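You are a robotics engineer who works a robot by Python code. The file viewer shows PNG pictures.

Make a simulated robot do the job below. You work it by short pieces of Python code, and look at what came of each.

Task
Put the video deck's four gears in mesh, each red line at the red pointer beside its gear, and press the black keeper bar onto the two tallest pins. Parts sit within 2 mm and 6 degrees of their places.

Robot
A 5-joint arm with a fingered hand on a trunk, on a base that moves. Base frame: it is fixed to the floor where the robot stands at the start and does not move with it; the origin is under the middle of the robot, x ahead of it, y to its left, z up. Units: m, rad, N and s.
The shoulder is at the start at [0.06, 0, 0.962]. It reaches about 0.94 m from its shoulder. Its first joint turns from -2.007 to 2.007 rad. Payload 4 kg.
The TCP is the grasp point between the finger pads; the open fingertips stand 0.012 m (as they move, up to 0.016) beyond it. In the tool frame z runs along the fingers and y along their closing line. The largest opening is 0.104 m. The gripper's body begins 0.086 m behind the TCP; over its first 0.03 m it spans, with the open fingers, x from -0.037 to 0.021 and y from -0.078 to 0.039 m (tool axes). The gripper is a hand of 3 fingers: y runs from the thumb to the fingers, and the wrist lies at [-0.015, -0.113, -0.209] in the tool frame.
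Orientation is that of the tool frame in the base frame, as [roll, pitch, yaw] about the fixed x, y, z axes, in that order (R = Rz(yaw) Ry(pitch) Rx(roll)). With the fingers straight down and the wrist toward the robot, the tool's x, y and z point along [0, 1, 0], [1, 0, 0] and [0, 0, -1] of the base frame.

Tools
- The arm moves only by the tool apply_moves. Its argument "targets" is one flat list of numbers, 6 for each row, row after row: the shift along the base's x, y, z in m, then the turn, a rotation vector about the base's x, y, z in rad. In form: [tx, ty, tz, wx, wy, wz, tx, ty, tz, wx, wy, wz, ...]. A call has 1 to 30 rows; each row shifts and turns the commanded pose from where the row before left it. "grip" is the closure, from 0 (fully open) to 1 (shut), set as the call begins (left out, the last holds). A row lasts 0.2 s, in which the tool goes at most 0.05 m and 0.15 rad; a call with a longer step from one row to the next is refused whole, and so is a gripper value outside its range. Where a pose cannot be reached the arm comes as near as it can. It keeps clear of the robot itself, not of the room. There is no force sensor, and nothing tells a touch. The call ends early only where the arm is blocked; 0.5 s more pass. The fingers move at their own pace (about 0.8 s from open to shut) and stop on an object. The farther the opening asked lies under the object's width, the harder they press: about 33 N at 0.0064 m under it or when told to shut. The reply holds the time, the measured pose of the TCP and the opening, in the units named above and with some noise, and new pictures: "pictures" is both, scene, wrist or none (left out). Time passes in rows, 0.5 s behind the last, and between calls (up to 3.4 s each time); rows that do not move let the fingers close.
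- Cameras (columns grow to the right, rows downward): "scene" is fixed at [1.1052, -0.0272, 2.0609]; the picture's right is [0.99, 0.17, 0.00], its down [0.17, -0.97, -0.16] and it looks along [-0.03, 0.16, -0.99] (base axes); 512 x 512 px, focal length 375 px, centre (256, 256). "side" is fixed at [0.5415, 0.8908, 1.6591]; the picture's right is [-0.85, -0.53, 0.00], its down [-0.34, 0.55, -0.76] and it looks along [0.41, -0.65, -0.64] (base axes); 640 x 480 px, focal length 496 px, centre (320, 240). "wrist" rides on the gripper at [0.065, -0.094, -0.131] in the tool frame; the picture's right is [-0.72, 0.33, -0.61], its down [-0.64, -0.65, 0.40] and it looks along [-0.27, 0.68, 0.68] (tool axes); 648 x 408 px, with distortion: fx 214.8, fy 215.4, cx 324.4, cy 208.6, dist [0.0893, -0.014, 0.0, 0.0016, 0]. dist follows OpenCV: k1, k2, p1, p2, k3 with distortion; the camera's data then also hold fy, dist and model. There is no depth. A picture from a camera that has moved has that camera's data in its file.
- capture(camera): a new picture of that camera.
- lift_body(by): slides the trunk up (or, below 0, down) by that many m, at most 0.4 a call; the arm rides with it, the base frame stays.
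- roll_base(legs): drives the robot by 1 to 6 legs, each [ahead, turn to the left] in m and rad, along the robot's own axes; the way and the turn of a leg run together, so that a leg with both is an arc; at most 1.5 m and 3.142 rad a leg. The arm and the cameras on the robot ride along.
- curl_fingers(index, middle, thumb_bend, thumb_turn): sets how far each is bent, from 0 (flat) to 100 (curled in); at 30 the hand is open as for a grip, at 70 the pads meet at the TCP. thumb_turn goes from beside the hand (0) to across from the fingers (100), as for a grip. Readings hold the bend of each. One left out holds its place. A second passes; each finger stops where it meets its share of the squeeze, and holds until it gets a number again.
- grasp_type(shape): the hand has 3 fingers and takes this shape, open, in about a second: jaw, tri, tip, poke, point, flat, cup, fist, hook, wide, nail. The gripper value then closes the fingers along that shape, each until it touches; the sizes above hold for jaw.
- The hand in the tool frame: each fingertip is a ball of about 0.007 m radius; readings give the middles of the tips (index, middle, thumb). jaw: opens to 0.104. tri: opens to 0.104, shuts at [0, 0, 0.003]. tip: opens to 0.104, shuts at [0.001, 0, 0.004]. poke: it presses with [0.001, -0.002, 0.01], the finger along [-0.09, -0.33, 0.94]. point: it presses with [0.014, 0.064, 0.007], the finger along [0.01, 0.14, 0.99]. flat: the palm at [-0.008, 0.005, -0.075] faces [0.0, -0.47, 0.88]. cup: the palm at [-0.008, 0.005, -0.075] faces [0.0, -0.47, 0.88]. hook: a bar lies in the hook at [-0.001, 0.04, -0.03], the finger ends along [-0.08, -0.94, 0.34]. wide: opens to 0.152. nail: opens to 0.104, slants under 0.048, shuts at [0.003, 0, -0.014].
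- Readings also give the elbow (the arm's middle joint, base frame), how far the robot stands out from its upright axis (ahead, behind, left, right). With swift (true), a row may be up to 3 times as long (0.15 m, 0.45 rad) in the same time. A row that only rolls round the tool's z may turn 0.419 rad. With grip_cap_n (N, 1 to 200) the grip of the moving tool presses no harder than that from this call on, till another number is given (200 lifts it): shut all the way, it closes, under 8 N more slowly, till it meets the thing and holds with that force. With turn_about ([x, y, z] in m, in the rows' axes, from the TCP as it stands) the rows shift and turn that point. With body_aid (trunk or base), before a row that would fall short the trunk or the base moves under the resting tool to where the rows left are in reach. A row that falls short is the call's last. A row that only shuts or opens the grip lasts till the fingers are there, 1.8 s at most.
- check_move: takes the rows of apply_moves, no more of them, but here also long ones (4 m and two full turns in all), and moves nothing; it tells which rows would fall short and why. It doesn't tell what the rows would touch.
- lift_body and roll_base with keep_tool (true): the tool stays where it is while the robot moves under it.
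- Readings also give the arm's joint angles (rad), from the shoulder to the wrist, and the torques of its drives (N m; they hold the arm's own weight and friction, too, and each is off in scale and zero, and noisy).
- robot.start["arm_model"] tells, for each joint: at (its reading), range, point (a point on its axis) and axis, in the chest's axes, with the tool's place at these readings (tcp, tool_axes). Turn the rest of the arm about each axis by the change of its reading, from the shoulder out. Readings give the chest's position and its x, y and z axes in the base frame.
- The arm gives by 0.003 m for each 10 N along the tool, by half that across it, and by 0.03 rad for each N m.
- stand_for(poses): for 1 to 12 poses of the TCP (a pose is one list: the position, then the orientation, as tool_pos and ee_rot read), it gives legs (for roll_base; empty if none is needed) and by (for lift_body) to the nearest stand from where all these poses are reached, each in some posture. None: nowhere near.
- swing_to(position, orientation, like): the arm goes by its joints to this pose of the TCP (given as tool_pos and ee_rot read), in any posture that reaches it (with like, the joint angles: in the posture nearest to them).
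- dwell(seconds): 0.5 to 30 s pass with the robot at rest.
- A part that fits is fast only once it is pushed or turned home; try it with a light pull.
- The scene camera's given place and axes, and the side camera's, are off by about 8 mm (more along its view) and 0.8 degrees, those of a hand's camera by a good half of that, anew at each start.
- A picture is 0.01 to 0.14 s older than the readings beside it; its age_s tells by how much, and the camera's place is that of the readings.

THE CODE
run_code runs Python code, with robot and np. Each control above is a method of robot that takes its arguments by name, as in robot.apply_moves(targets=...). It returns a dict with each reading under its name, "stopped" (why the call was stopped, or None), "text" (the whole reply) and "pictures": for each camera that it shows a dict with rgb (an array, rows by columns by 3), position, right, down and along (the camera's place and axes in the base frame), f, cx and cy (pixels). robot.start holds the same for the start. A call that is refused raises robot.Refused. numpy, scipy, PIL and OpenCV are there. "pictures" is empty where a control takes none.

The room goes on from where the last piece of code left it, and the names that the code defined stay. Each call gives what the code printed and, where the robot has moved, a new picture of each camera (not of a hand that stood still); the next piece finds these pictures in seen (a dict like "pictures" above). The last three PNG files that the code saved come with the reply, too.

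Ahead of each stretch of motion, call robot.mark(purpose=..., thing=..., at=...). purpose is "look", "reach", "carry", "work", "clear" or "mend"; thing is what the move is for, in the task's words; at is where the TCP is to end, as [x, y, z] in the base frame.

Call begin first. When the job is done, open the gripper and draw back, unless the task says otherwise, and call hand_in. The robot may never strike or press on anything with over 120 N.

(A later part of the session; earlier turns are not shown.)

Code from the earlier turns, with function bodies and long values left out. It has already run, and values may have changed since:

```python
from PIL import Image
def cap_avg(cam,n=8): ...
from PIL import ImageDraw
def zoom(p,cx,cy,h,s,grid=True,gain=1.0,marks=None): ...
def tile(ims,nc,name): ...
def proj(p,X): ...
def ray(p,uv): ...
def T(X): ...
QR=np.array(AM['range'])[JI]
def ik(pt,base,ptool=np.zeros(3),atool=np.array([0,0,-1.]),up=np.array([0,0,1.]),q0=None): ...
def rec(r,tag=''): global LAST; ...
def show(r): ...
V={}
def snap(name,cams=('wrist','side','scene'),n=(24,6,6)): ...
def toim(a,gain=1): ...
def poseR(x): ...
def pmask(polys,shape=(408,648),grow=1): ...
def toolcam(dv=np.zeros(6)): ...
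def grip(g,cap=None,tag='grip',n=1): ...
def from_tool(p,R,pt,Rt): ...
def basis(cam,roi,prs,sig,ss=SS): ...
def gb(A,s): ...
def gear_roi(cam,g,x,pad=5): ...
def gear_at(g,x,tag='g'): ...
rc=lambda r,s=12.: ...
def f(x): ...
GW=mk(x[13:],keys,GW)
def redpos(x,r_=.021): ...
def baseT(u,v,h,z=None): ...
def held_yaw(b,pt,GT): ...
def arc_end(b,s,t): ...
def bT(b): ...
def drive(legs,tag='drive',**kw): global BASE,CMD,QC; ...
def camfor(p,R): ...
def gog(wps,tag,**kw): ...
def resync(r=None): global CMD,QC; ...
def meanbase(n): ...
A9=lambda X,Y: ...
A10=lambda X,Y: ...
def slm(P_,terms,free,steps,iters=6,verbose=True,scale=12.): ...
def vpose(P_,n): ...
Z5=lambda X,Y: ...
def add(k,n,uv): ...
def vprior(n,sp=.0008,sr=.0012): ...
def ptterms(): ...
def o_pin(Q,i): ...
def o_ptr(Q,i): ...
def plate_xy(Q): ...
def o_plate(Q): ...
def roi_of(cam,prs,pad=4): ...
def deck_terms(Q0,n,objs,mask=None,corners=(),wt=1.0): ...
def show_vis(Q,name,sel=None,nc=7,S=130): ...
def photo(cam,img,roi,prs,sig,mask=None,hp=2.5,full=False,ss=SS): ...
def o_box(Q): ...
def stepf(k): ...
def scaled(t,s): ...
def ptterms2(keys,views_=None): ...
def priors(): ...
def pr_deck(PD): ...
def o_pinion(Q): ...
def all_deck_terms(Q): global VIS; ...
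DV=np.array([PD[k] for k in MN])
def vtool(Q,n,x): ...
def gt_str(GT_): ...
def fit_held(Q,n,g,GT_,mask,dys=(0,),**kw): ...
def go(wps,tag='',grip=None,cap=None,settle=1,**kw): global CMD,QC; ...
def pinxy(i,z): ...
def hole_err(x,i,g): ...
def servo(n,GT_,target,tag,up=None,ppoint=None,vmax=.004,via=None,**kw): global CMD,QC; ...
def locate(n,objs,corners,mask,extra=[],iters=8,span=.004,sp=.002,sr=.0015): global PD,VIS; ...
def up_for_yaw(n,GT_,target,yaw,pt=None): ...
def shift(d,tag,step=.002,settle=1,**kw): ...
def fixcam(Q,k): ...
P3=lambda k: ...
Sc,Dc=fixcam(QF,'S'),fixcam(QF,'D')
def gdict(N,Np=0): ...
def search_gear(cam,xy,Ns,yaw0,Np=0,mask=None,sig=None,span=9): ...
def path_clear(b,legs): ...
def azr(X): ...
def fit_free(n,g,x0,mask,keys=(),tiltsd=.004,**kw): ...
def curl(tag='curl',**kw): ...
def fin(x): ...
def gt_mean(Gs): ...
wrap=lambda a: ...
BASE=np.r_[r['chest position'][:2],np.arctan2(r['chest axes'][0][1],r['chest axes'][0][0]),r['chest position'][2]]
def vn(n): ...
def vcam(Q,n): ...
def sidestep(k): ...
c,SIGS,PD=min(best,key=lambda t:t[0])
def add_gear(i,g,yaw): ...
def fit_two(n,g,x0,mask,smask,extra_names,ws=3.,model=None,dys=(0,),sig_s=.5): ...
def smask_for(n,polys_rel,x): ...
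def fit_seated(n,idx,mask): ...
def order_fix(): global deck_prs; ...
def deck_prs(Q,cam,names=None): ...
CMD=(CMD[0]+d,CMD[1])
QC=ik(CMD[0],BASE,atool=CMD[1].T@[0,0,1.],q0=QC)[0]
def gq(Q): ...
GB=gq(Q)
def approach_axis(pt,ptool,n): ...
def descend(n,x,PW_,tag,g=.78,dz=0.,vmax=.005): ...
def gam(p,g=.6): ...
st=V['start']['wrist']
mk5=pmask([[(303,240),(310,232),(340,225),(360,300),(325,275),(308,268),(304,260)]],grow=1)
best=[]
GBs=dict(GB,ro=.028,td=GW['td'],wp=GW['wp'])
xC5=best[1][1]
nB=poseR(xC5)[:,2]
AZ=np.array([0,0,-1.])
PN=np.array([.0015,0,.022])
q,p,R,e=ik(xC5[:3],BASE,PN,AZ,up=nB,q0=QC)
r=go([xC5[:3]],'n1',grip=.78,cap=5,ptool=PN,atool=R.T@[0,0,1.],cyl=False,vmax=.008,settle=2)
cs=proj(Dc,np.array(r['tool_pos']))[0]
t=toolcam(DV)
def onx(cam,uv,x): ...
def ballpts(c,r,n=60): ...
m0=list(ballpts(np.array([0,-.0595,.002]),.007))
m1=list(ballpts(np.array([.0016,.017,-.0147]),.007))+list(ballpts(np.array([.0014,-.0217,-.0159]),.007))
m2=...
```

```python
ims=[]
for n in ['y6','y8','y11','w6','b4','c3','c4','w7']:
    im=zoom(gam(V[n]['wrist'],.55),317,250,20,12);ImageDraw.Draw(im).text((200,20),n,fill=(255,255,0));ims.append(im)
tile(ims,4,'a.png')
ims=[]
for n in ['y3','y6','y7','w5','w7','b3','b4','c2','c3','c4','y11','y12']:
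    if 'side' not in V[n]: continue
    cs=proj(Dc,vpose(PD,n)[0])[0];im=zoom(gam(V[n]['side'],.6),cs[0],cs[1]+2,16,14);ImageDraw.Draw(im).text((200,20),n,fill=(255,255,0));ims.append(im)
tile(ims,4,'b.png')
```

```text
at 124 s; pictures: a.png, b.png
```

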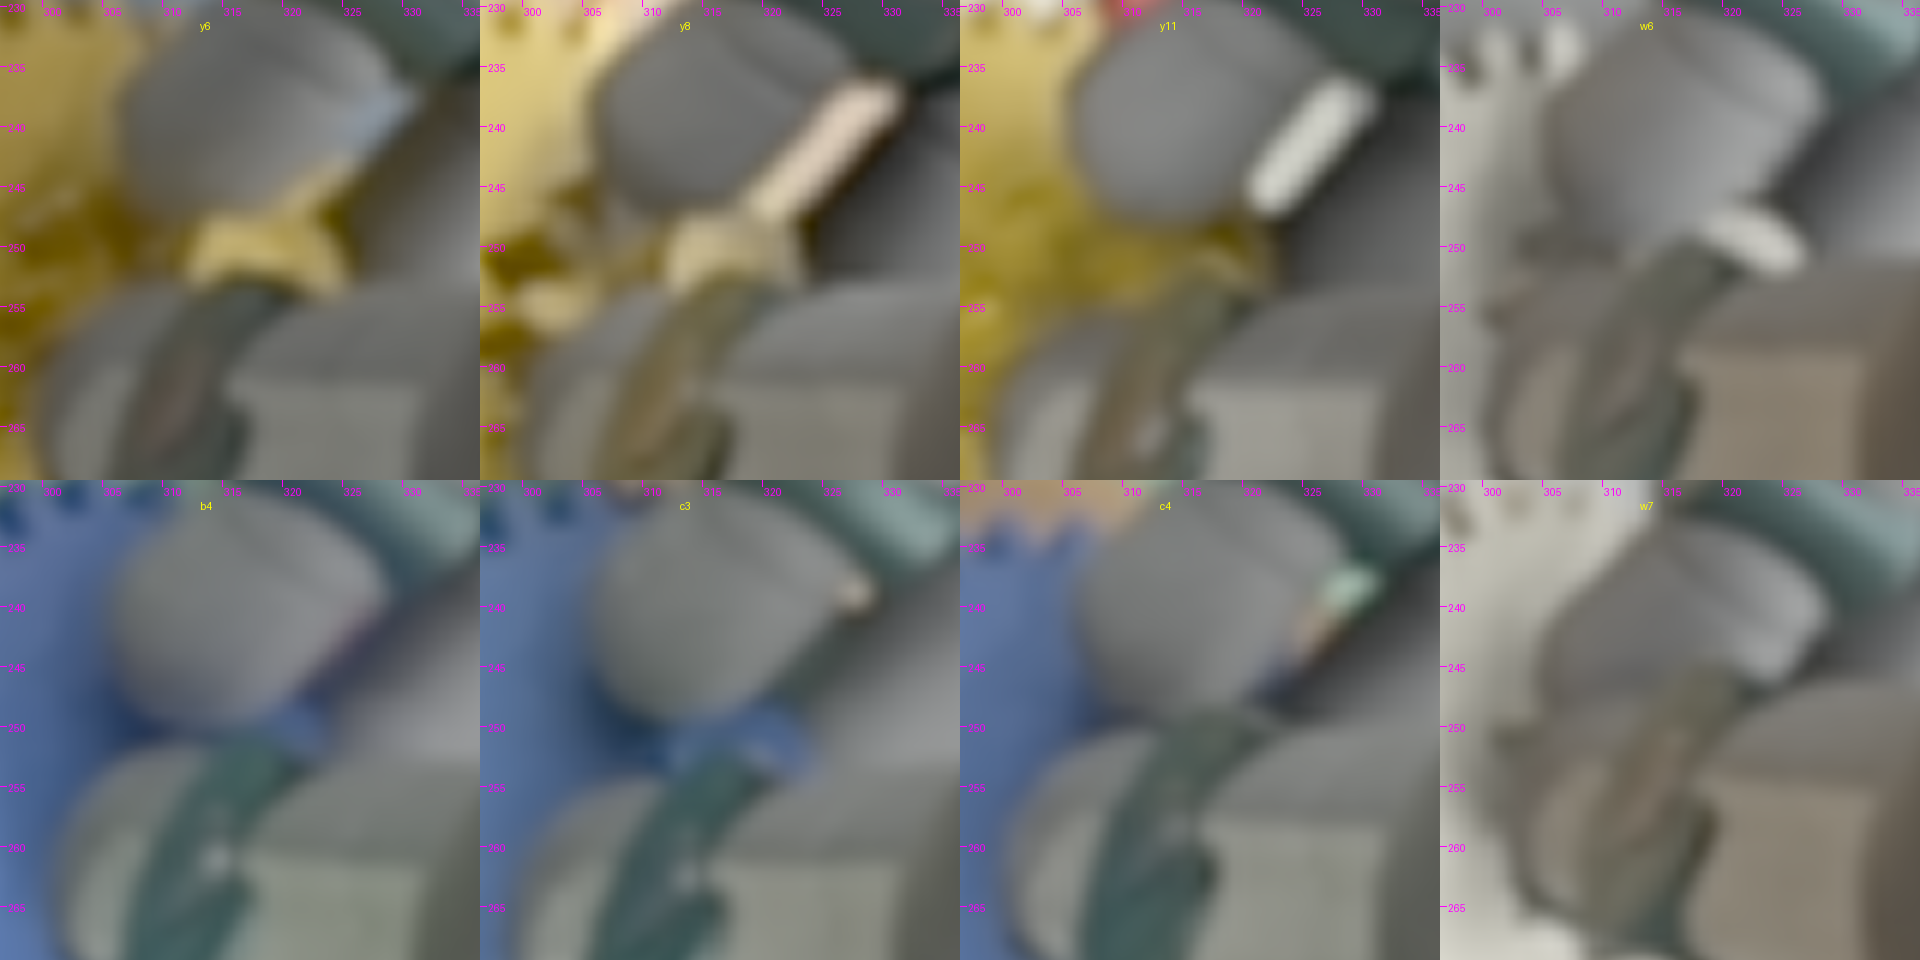

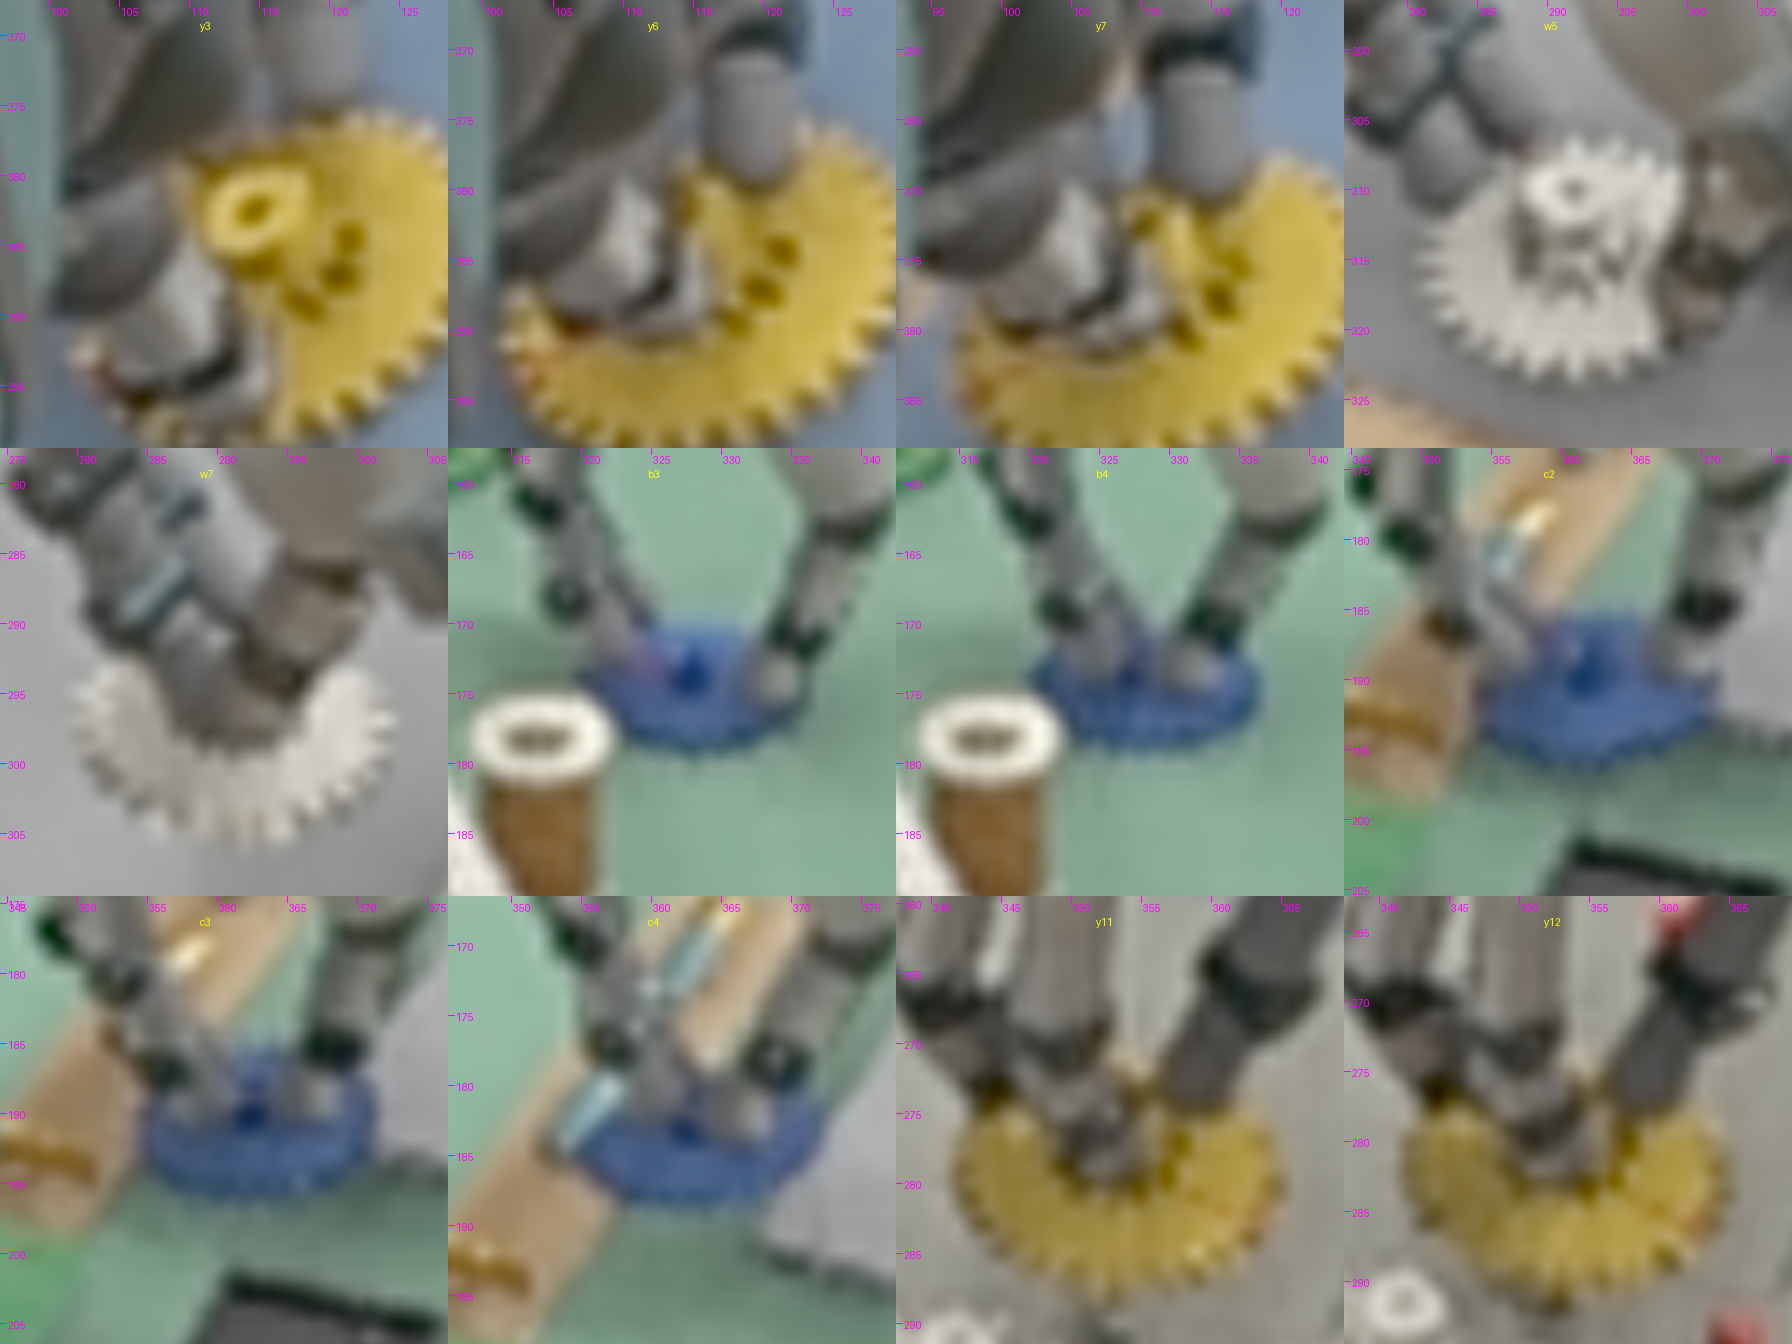

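```python
BPLACE=BASE.copy()
print('pin3 T',T(pinxy(3,.8)),'pin4 T',T(pinxy(4,.8)),'blue T',T(xC5[:3]),'base',bT(BASE))
g,xN1,im=fit_free('n1',GB,xC5,pmask([[(305,258),(312,254),(330,254),(345,290),(330,320),(290,310),(300,283),(305,280)]]),tiltsd=1e3)
PN0=np.array([.002,-.001,-.006])
def pick_place(b,x,PN_,pt,bp):
    q,p,R,e=ik(x[:3],b,PN_,AZ,up=poseR(x)[:,2]);G=(R.T@(x[:3]-p),R.T@poseR(x));return q,e,held_yaw(bp,pt,G)
for s,t in [(0,0),(.3,-18),(.33,-20),(.36,-22),(.39,-24),(.42,-26)]:
    b=arc_end(BASE,s,np.radians(t));q,e,(y,qp,ep)=pick_place(b,xC5,PN0,pinxy(3,.82),BPLACE)
    print(s,t,bT(b).round(3),'q',np.degrees(q).round(1),round(e,4),'yaw at pin 3',round(y,1),path_clear(BASE,[(s,np.radians(t))])[0])
print(QR)
tile(im,3,'a.png')
toim(gam(V['n1']['wrist'],.6)['f32'][170:340,270:420]).resize((900,1020),Image.BICUBIC).save('b.png')
```

```text
pin3 T [ 0.1055 -0.0285  0.8   ] pin4 T [ 0.1047 -0.0716  0.8   ] blue T [ 0.1839 -0.4057  0.7906] base [-0.2934 -0.5058 96.9255]
n1 182434 xyz [ 1.0821 -0.2316  0.7914] yaw -50.36 tilt [-12.41  -1.28] {}
0 0 [-0.293 -0.506 96.926] q [ 92.8  19.8 124.3   2.  -18.8] 0.0 yaw at pin 3 -25.5 [1.025 0.479]
0.3 -18 [-0.283 -0.207 78.926] q [109.2  23.  122.3  -6.  -17. ] 0.0 yaw at pin 3 10.9 [0.742 0.479]
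0.33 -20 [-0.276 -0.178 76.926] q [110.4  23.8 121.3  -6.5 -16.5] 0.0 yaw at pin 3 14.6 [0.712 0.479]
0.36 -22 [-0.268 -0.149 74.926] q [111.5  24.6 120.1  -6.8 -15.9] 0.0 yaw at pin 3 18.2 [0.683 0.479]
0.39 -24 [-0.259 -0.12  72.926] q [112.   25.6 118.7  -6.7 -15.9] 0.0048 yaw at pin 3 21.6 [0.653 0.479]
0.42 -26 [-0.249 -0.092 70.926] q [112.   26.6 117.   -6.4 -16.1] 0.0128 yaw at pin 3 24.8 [0.623 0.479]
[[-1.9548  1.9548]
 [-0.3142  2.7053]
 [ 0.0349  2.5656]
 [-2.0071  2.0071]
 [-3.002   3.002 ]]
at 124 s; pictures: a.png, b.png
```

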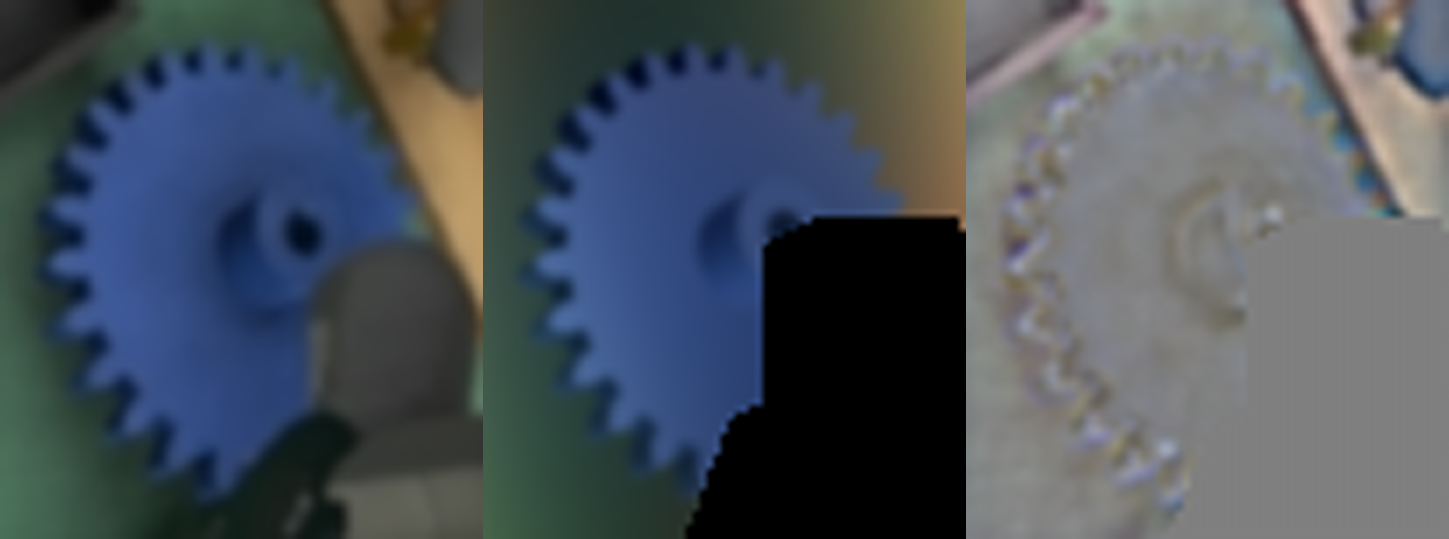

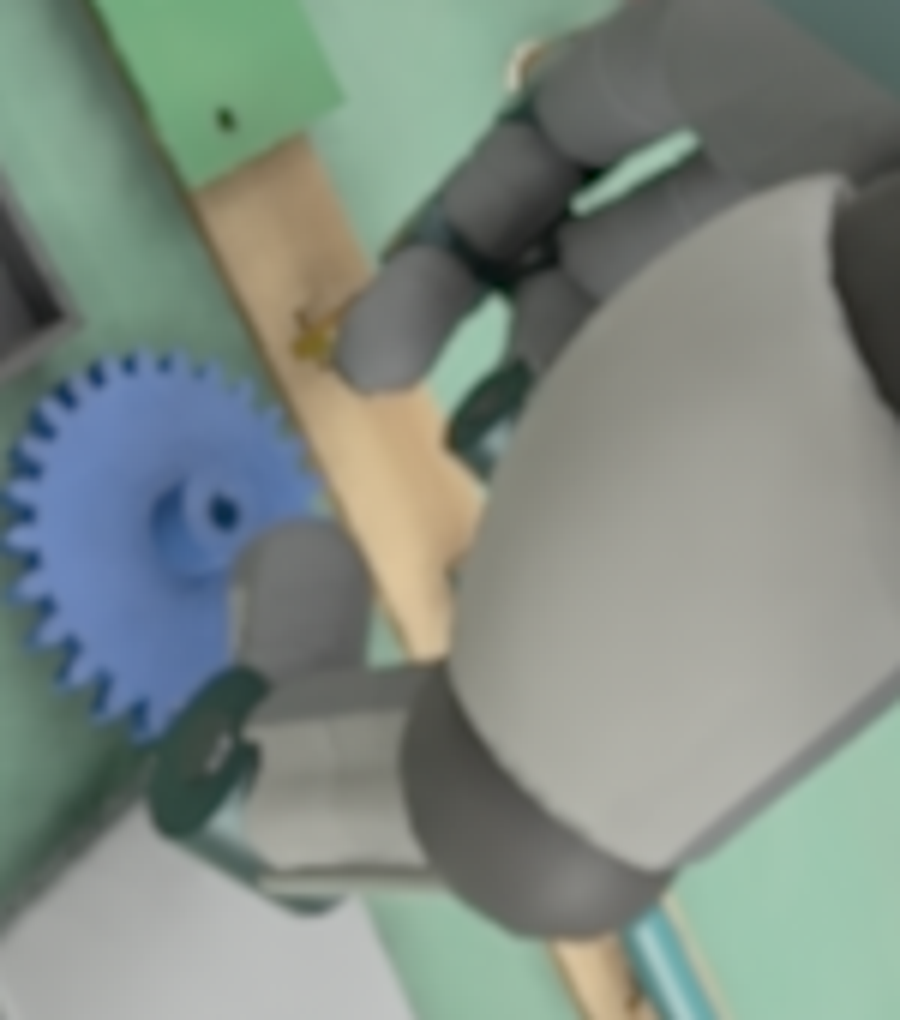

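```python
def snap(name,cams=('wrist','side','scene'),n=(24,6,6)):
    out={'read':{k:v for k,v in LAST.items() if k not in('pictures','text')},'cmd':CMD,'base':BASE.copy()}
    t0=None
    for c,k in zip(cams,n):
        ims=[]
        for i in range(k):
            r=robot.capture(camera=c);ims.append(r['pictures'][c]['rgb'].astype(float))
            if t0 is None: t0=r['t']
            if r['t']-t0>.25: break
        p=dict(r['pictures'][c]);p['f32']=np.mean(ims,0);p['rgb']=np.clip(p['f32']+.5,0,255).astype(np.uint8);out[c]=p
        if len(ims)<k: print('  time ran during',c,len(ims),r['t'])
    V[name]=out;return out
xC5=(xC5+xN1)/2
LEG=(.33,np.radians(-22.5))
robot.mark(purpose='mend',thing='blue gear',at=[float(xC5[0]),float(xC5[1]),float(xC5[2]-.006)])
r=drive([LEG])
nB=poseR(xC5)[:,2];PN=np.array([.002,-.001,.012])
q,p,R,e=ik(xC5[:3],BASE,PN,AZ,up=nB);print(p,np.degrees(q),e)
p0=CMD[0]+CMD[1]@PN;print(T(p0))
r=go([(p0+xC5[:3])/2+[0,0,.012],xC5[:3]+nB*.004,xC5[:3]],'n2',ptool=PN,atool=R.T@[0,0,1.],cyl=False,vmax=.022)
snap('n2')
HN23=pmask([[(309,262),(313,257),(321,255.5),(330,258),(333,280),(350,280),(350,330),(290,320),(295,292),(306,281)],[(324,229),(330,236),(340,235),(352,212),(360,190),(335,205)],[(342,244),(350,230),(380,220),(380,290),(344,290),(347,255)]],grow=1)
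g,xN2,im=fit_free('n2',GB,xC5,HN23,tiltsd=1e3);print(gt_str(vtool(PD,'n2',xN2)))
tile(im+[zoom(gam(V['n2']['wrist']),318,252,45,6)],4,'a.png')
```

```text
t 126.4 pos [1.0876, -0.0864, 0.816] T [ 0.2119 -0.2629  0.816 ] rot [-3.061, 0.185, 1.708] w 0.0232 stopped None
  q [ 1.607  0.279  2.157  0.112 -0.333] tau [ -0.88 -12.46  -6.87  -0.65   0.  ] base [0.5968, -0.0802, 1.468] chest [0.5975, -0.0787, 0.9632]
  expected [-0.2687 -0.1789 74.4255] chest [-0.2704 -0.1752 74.5325] from tool [-0.2699 -0.1761 74.5101] [] [[0.0019, 0.0182, -0.0143], [-0.0095, -0.0038, -0.0469], [0.0023, -0.0203, -0.0147]]
[ 1.0831 -0.2314  0.8032] [108.2605  20.7494 122.787   -5.2694 -17.2468] 1.1102230246251565e-16
[ 0.209  -0.2622  0.803 ]
t 128.8 pos [1.0842, -0.2313, 0.804] T [ 0.1849 -0.4053  0.804 ] rot [3.079, 0.204, 1.38] w 0.0232 stopped None
  q [ 1.888  0.36   2.143 -0.094 -0.309] tau [ -0.73 -13.89  -6.21  -0.86   0.  ] base [0.5968, -0.0803, 1.468] chest [0.5973, -0.0791, 0.9632]
  rows 11 err mm [1.1 0.1 0.8] by joints [0.9 0.1 1.4] rot [-0.38 -0.09  0.43] tips [[0.0019, 0.0182, -0.0143], [-0.0095, -0.0038, -0.0469], [0.0023, -0.0203, -0.0147]] [72.0, 93.0, 50.0, 100.0]
Traceback (most recent call last):
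  File "code101", line 21, in <module>
    snap('n2')
    ~~~~^^^^^^
  File "code101", line 8, in snap
    if t0 is None: t0=r['t']
                      ~^^^^^
KeyError: 't'
at 129 s; pictures: scene, wrist, side
```

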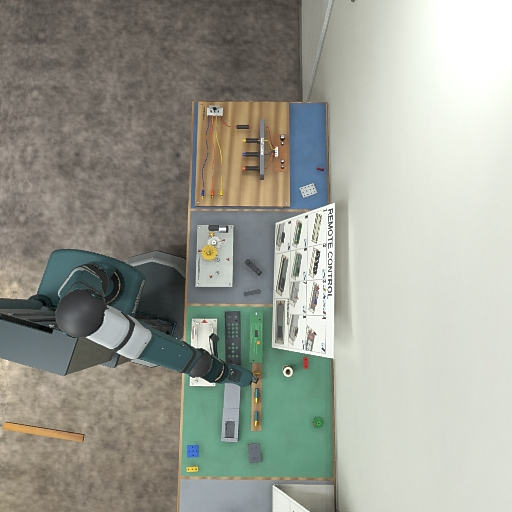

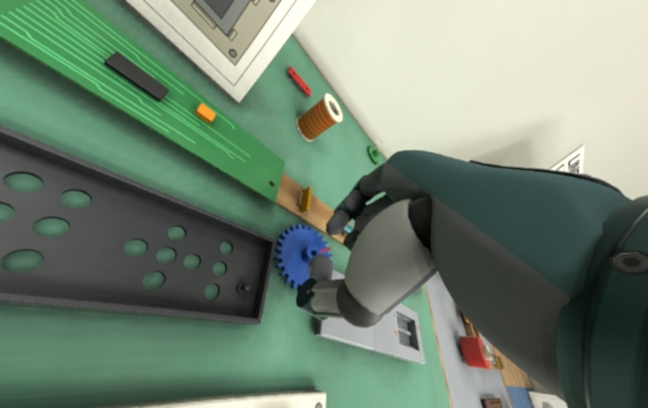

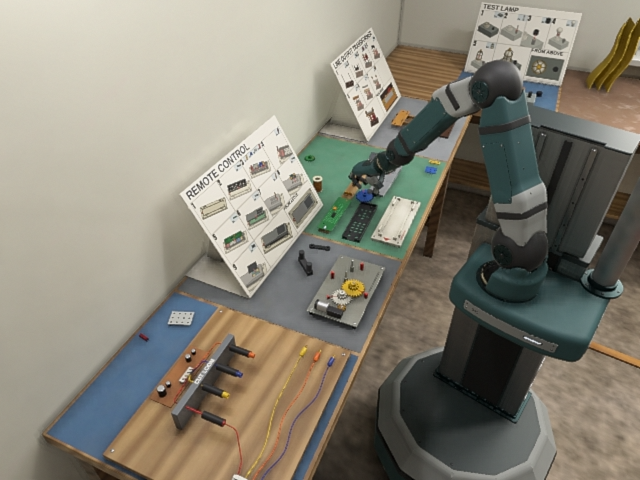

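```python
r=robot.capture(camera='wrist');print({k:v for k,v in r.items() if k!='pictures'},r['pictures']['wrist'].keys())
def snap(name,cams=('wrist','side','scene'),n=(24,6,6)):
    out={'read':{k:v for k,v in LAST.items() if k not in('pictures','text')},'cmd':CMD,'base':BASE.copy()}
    for c,k in zip(cams,n): out[c]=cap_avg(c,k)[0]
    V[name]=out; return out
snap('n2',n=(16,8,2))
HN23=pmask([[(309,262),(313,257),(321,255.5),(330,258),(333,280),(350,280),(350,330),(290,320),(295,292),(306,281)],[(324,229),(330,236),(340,235),(352,212),(360,190),(335,205)],[(342,244),(350,230),(380,220),(380,290),(344,290),(347,255)]],grow=1)
g,xN2,im=fit_free('n2',GB,xC5,HN23,tiltsd=1e3);print(gt_str(vtool(PD,'n2',xN2)))
cs=proj(Dc,xN2[:3])[0]
tile(im+[zoom(gam(V['n2']['wrist']),318,252,45,6),zoom(gam(V['n2']['side']),cs[0],cs[1]-5,22,12)],3,'a.png')
```

```text
{'stopped': None, 'text': 'taken', 'taken': ''} dict_keys(['position', 'right', 'down', 'along', 'f', 'cx', 'cy', 'fy', 'dist', 'model', 'age_s', 'rgb'])
n2 166169 xyz [ 1.0818 -0.2301  0.7924] yaw -50.05 tilt [-11.37  -0.65] {}
tool xyz [ 3.12 -3.08 11.58] yaw -129.47 tilt [ 0.81 -0.69]
at 129 s; pictures: a.png
```

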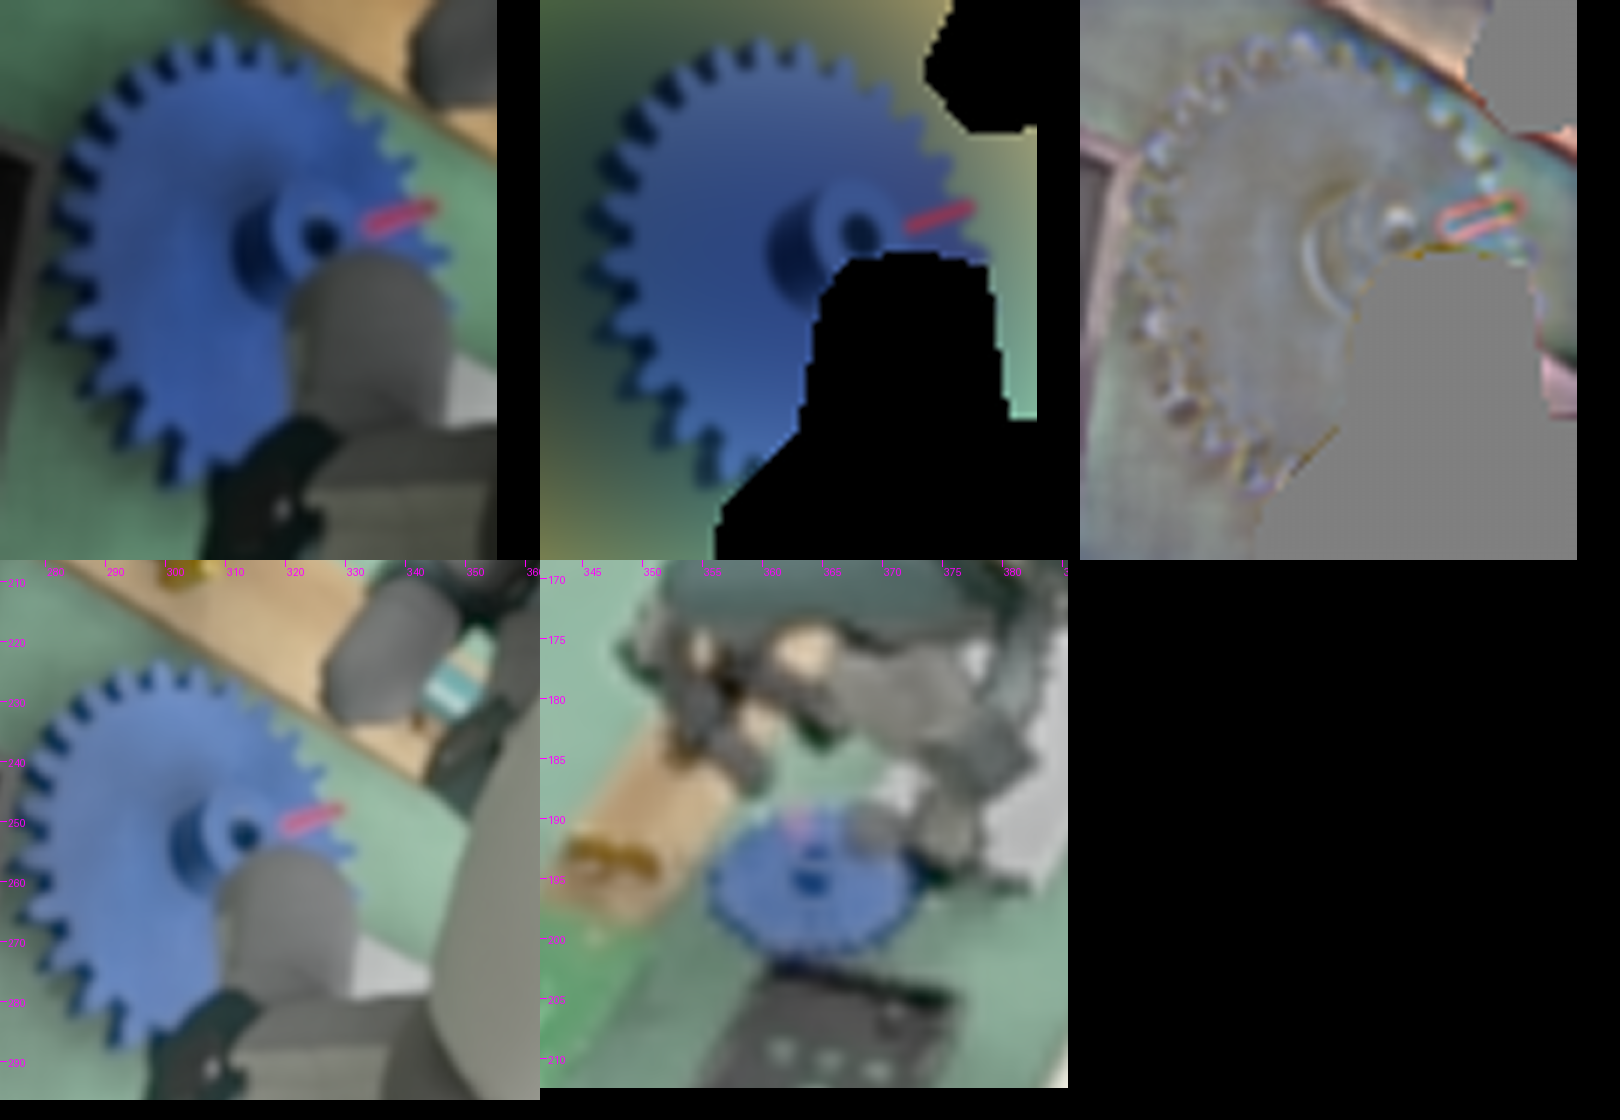

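```python
PNG_=np.array([.0024,-.0016,-.0068])
r=descend('n2',xN2,PNG_,'n3',g=.80,vmax=.005)
snap('n3',n=(16,8,2))
m=pmask([[(309,258),(313,253),(321,251.5),(331,254),(334,280),(350,280),(350,330),(290,320),(295,290),(306,279)],[(323,229),(329,238),(340,238),(352,212),(360,190),(335,205)],[(342,244),(350,230),(380,220),(380,290),(344,290),(347,255)]],grow=1)
g,xN3,im=fit_free('n3',GB,xN2,m,tiltsd=1e3);print(gt_str(vtool(PD,'n3',xN3)))
cs=proj(Dc,xN3[:3])[0]
tile(im+[zoom(gam(V['n3']['wrist']),325,245,30,9),zoom(gam(V['n3']['side']),cs[0],cs[1]-3,18,15)],3,'a.png')
```

```text
move mm [ -0.9   -2.93 -18.2 ]
t 130.0 pos [1.0829, -0.2342, 0.7861] T [ 0.1831 -0.4079  0.7861] rot [3.082, 0.206, 1.38] w 0.0213 stopped None
  q [ 1.894  0.403  2.147 -0.14  -0.314] tau [ -0.59 -13.9   -6.38  -0.85   0.  ] base [0.5968, -0.0804, 1.468] chest [0.5974, -0.0792, 0.9632]
  rows 6 err mm [0.7 0.1 1.1] by joints [ 0.5 -0.   1.5] rot [-0.53  0.04  0.63] tips [[0.0034, 0.0184, -0.0145], [-0.0095, -0.0038, -0.0469], [0.0023, -0.0185, -0.0145]] [72.0, 93.0, 50.0, 100.0]
n3 132901 xyz [ 1.0813 -0.2297  0.7923] yaw -50.11 tilt [-11.59  -0.79] {}
tool xyz [ 2.93 -1.92 -6.76] yaw -129.45 tilt [ 0.51 -0.68]
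at 130 s; pictures: scene, wrist, side, a.png
```

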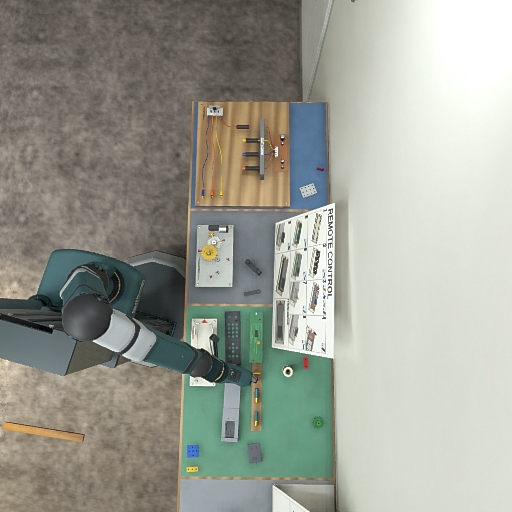

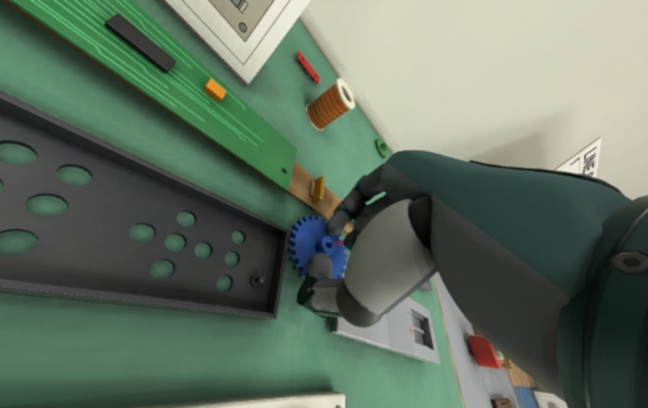

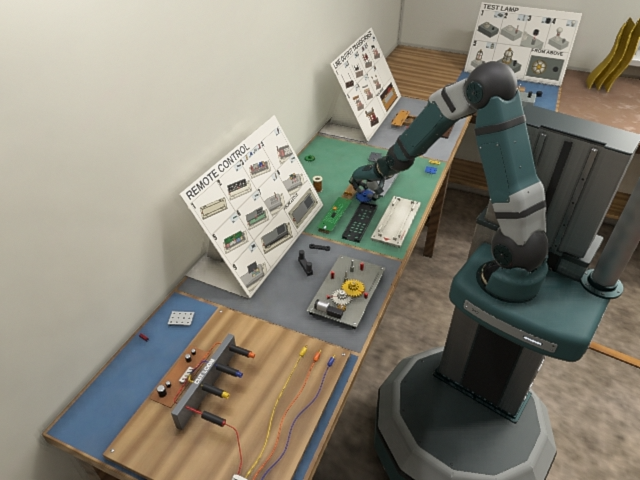

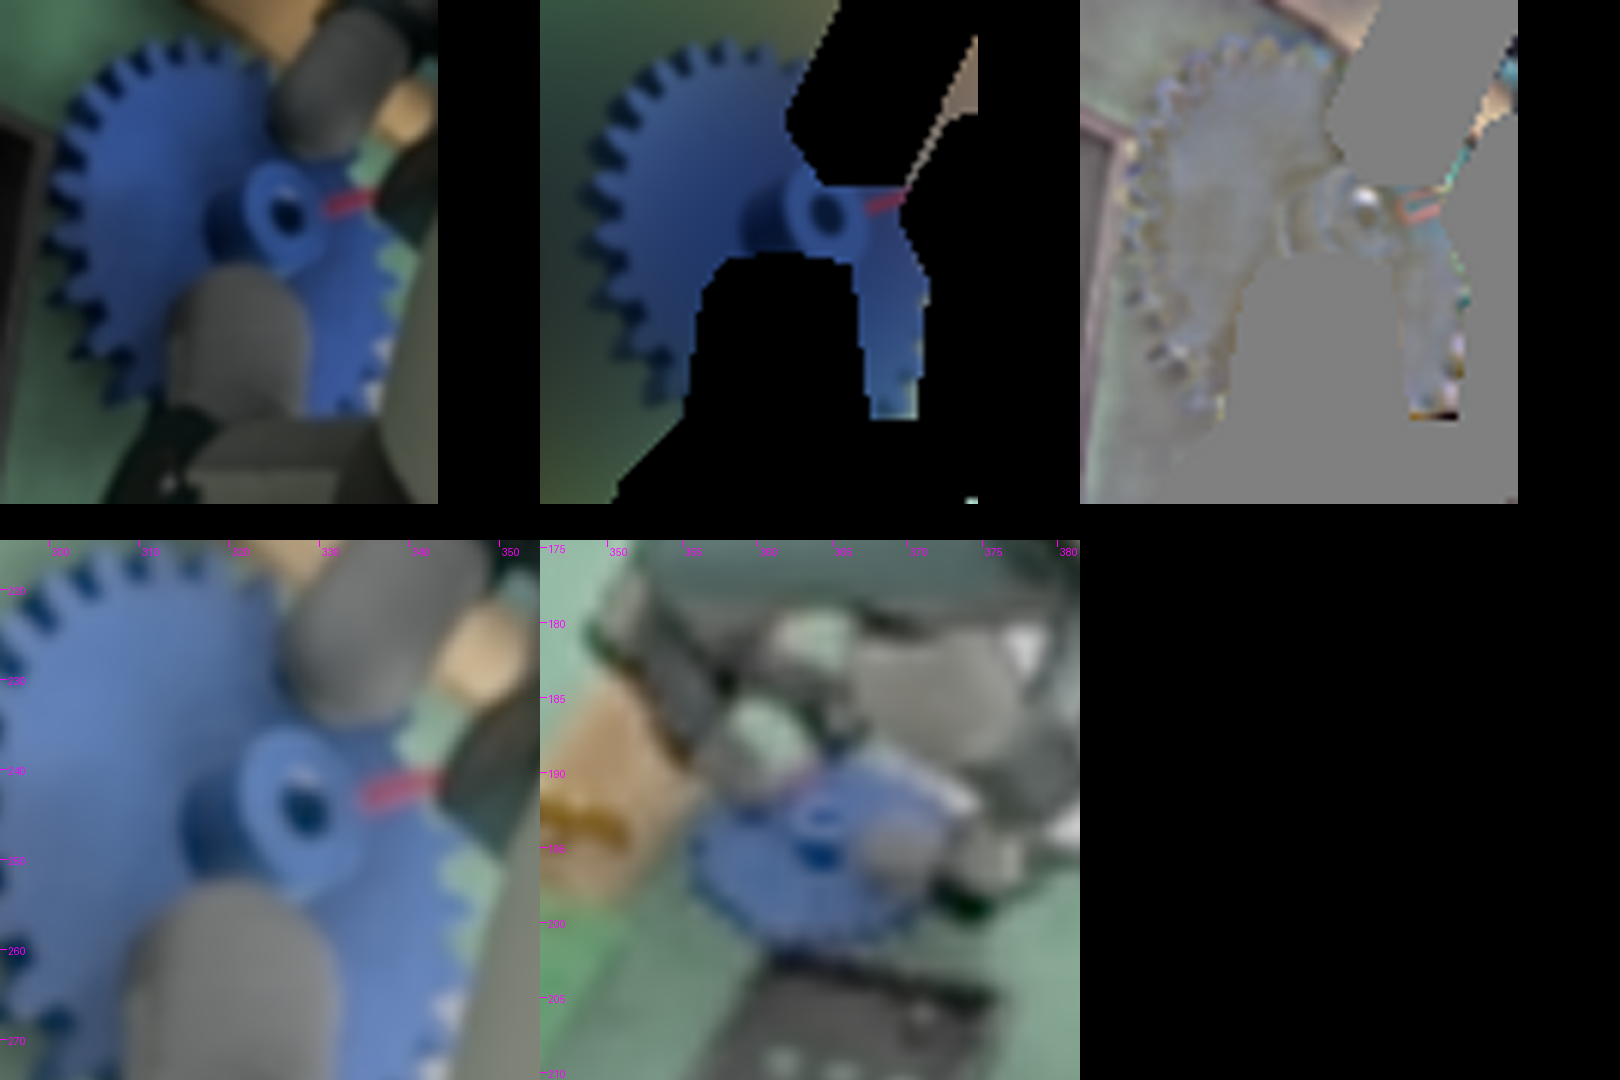

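```python
p,R=vpose(PD,'n3');d=R@np.array([0,-.0004,.0025])
r=go([CMD[0]+d],'n4',atool=CMD[1].T@[0,0,1.],cyl=False,vmax=.0015,settle=0)
snap('n4',n=(16,8,2))
HN21=m
g,xN4,im=fit_free('n4',GB,xN3,m,tiltsd=1e3);print(gt_str(vtool(PD,'n4',xN4)))
tile(im+[zoom(gam(V['n3']['wrist']),325,245,30,9),zoom(gam(V['n4']['wrist']),325,245,30,9),zoom(gam(V['n4']['side']),cs[0],cs[1]-3,18,15)],3,'a.png')
```

```text
t 130.9 pos [1.0844, -0.2372, 0.7838] T [ 0.1841 -0.4111  0.7838] rot [3.08, 0.202, 1.371] w 0.0212 stopped None
  q [ 1.894  0.407  2.147 -0.143 -0.307] tau [ -0.82 -12.69  -5.52  -0.49   0.04] base [0.5968, -0.0805, 1.468] chest [0.5973, -0.0792, 0.9633]
  rows 2 err mm [ 2.5 -2.4  1.3] by joints [0.9 0.7 2.2] rot [-0.26 -0.02  0.39] tips [[0.0034, 0.0184, -0.0145], [-0.0095, -0.0038, -0.0469], [0.0023, -0.0185, -0.0145]] [72.0, 93.0, 50.0, 100.0]
n4 142701 xyz [ 1.0814 -0.2291  0.7926] yaw -49.87 tilt [-11.83  -1.13] {}
tool xyz [ 2.92 -1.78 -8.77] yaw -128.93 tilt [ 0.08 -0.24]
at 131 s; pictures: scene, wrist, side, a.png
```

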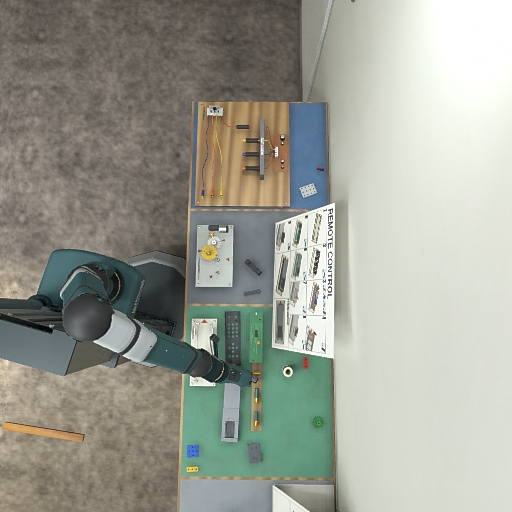

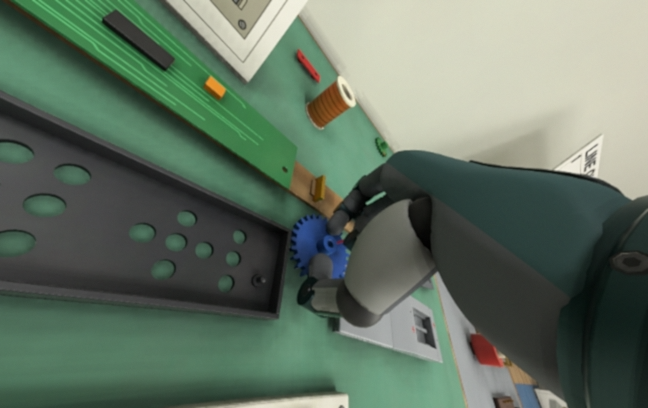

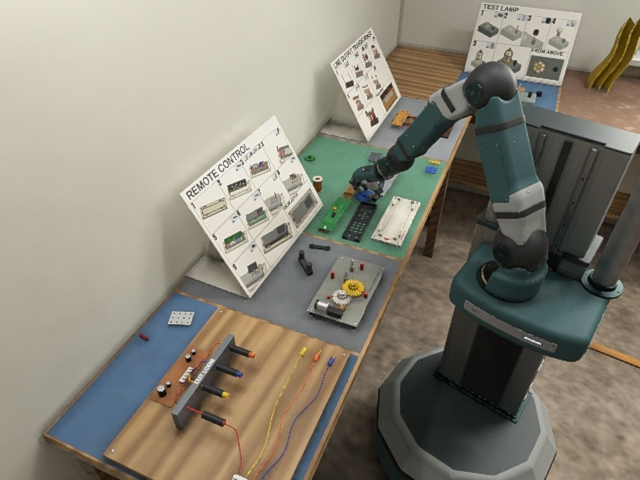

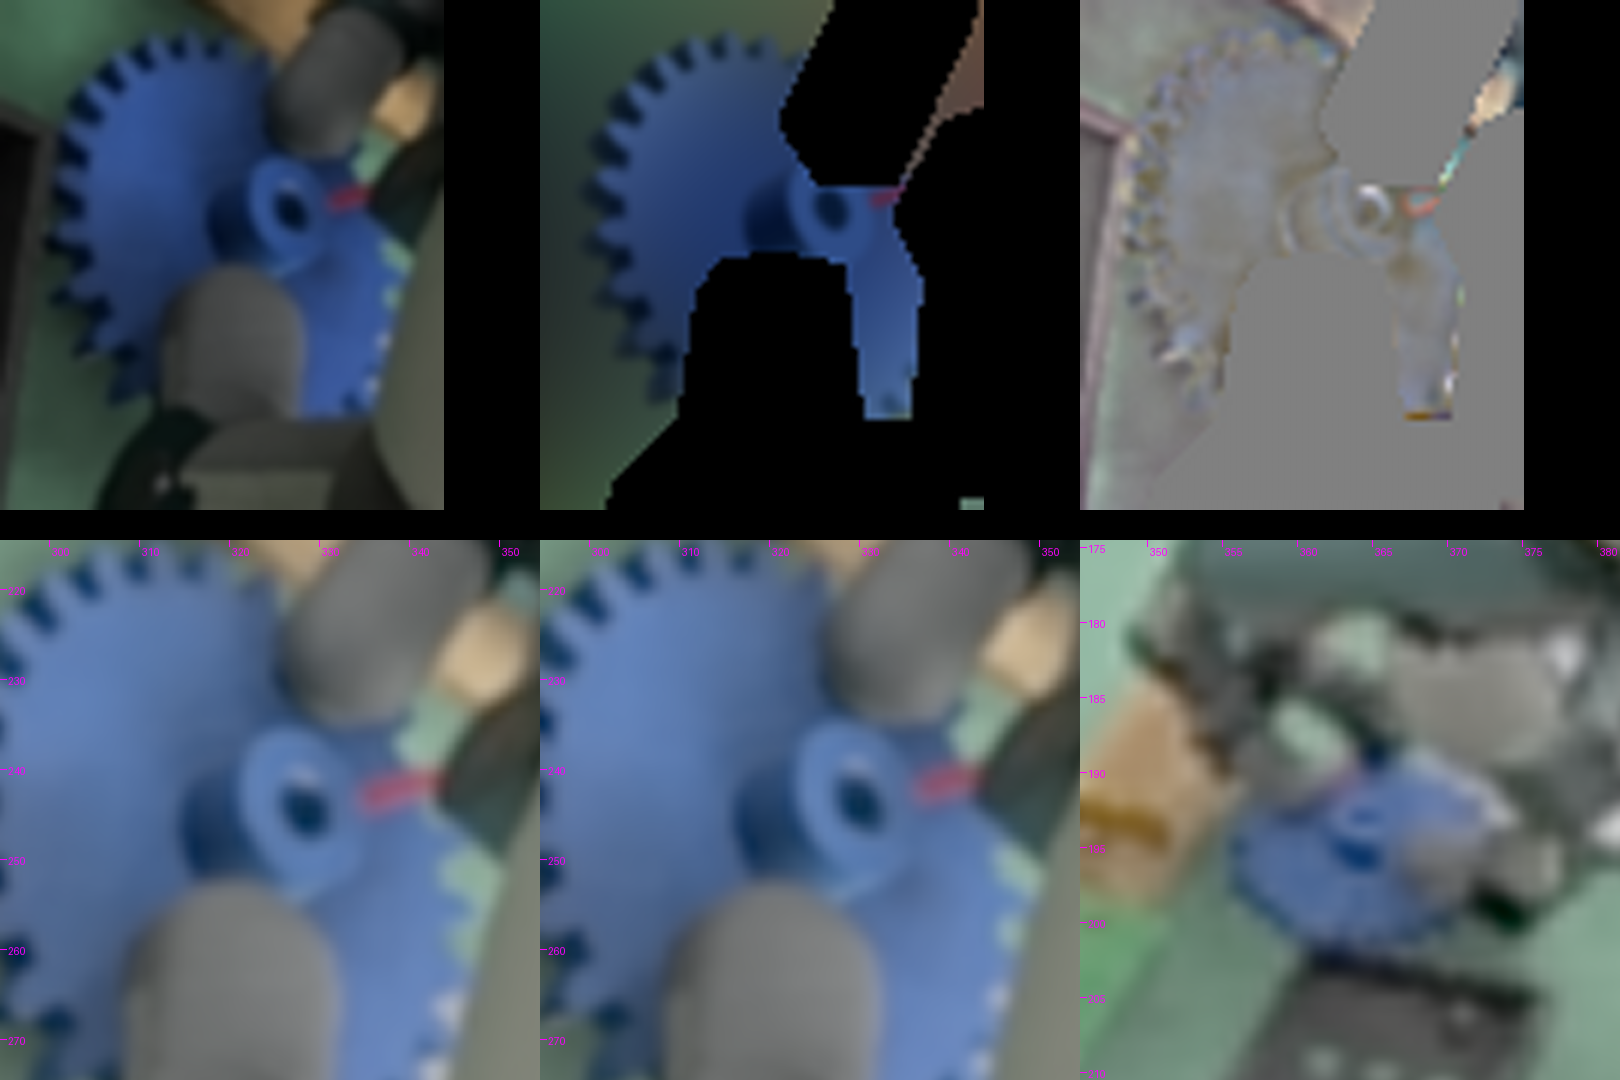

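```python
r=grip(1.0,5,'n5')
snap('n5',n=(4,2,1))
tile([zoom(gam(V['n4']['wrist']),322,245,40,8),zoom(gam(V['n5']['wrist']),322,245,40,8),zoom(gam(V['n5']['side']),cs[0],cs[1]-3,18,15)],3,'a.png')
```

```text
t 131.6 pos [1.0848, -0.2372, 0.784] T [ 0.1845 -0.4112  0.784 ] rot [3.077, 0.204, 1.372] w 0.0116 stopped None
  q [ 1.894  0.407  2.145 -0.143 -0.307] tau [ -0.49 -12.64  -4.84  -0.08   0.  ] base [0.5968, -0.0804, 1.468] chest [0.5974, -0.0791, 0.9633]
  tips [[0.0031, 0.0118, -0.0132], [-0.0095, -0.0038, -0.0469], [0.0018, -0.0139, -0.0151]] [74.0, 93.0, 50.0, 100.0]
at 132 s; pictures: scene, wrist, side, a.png
```

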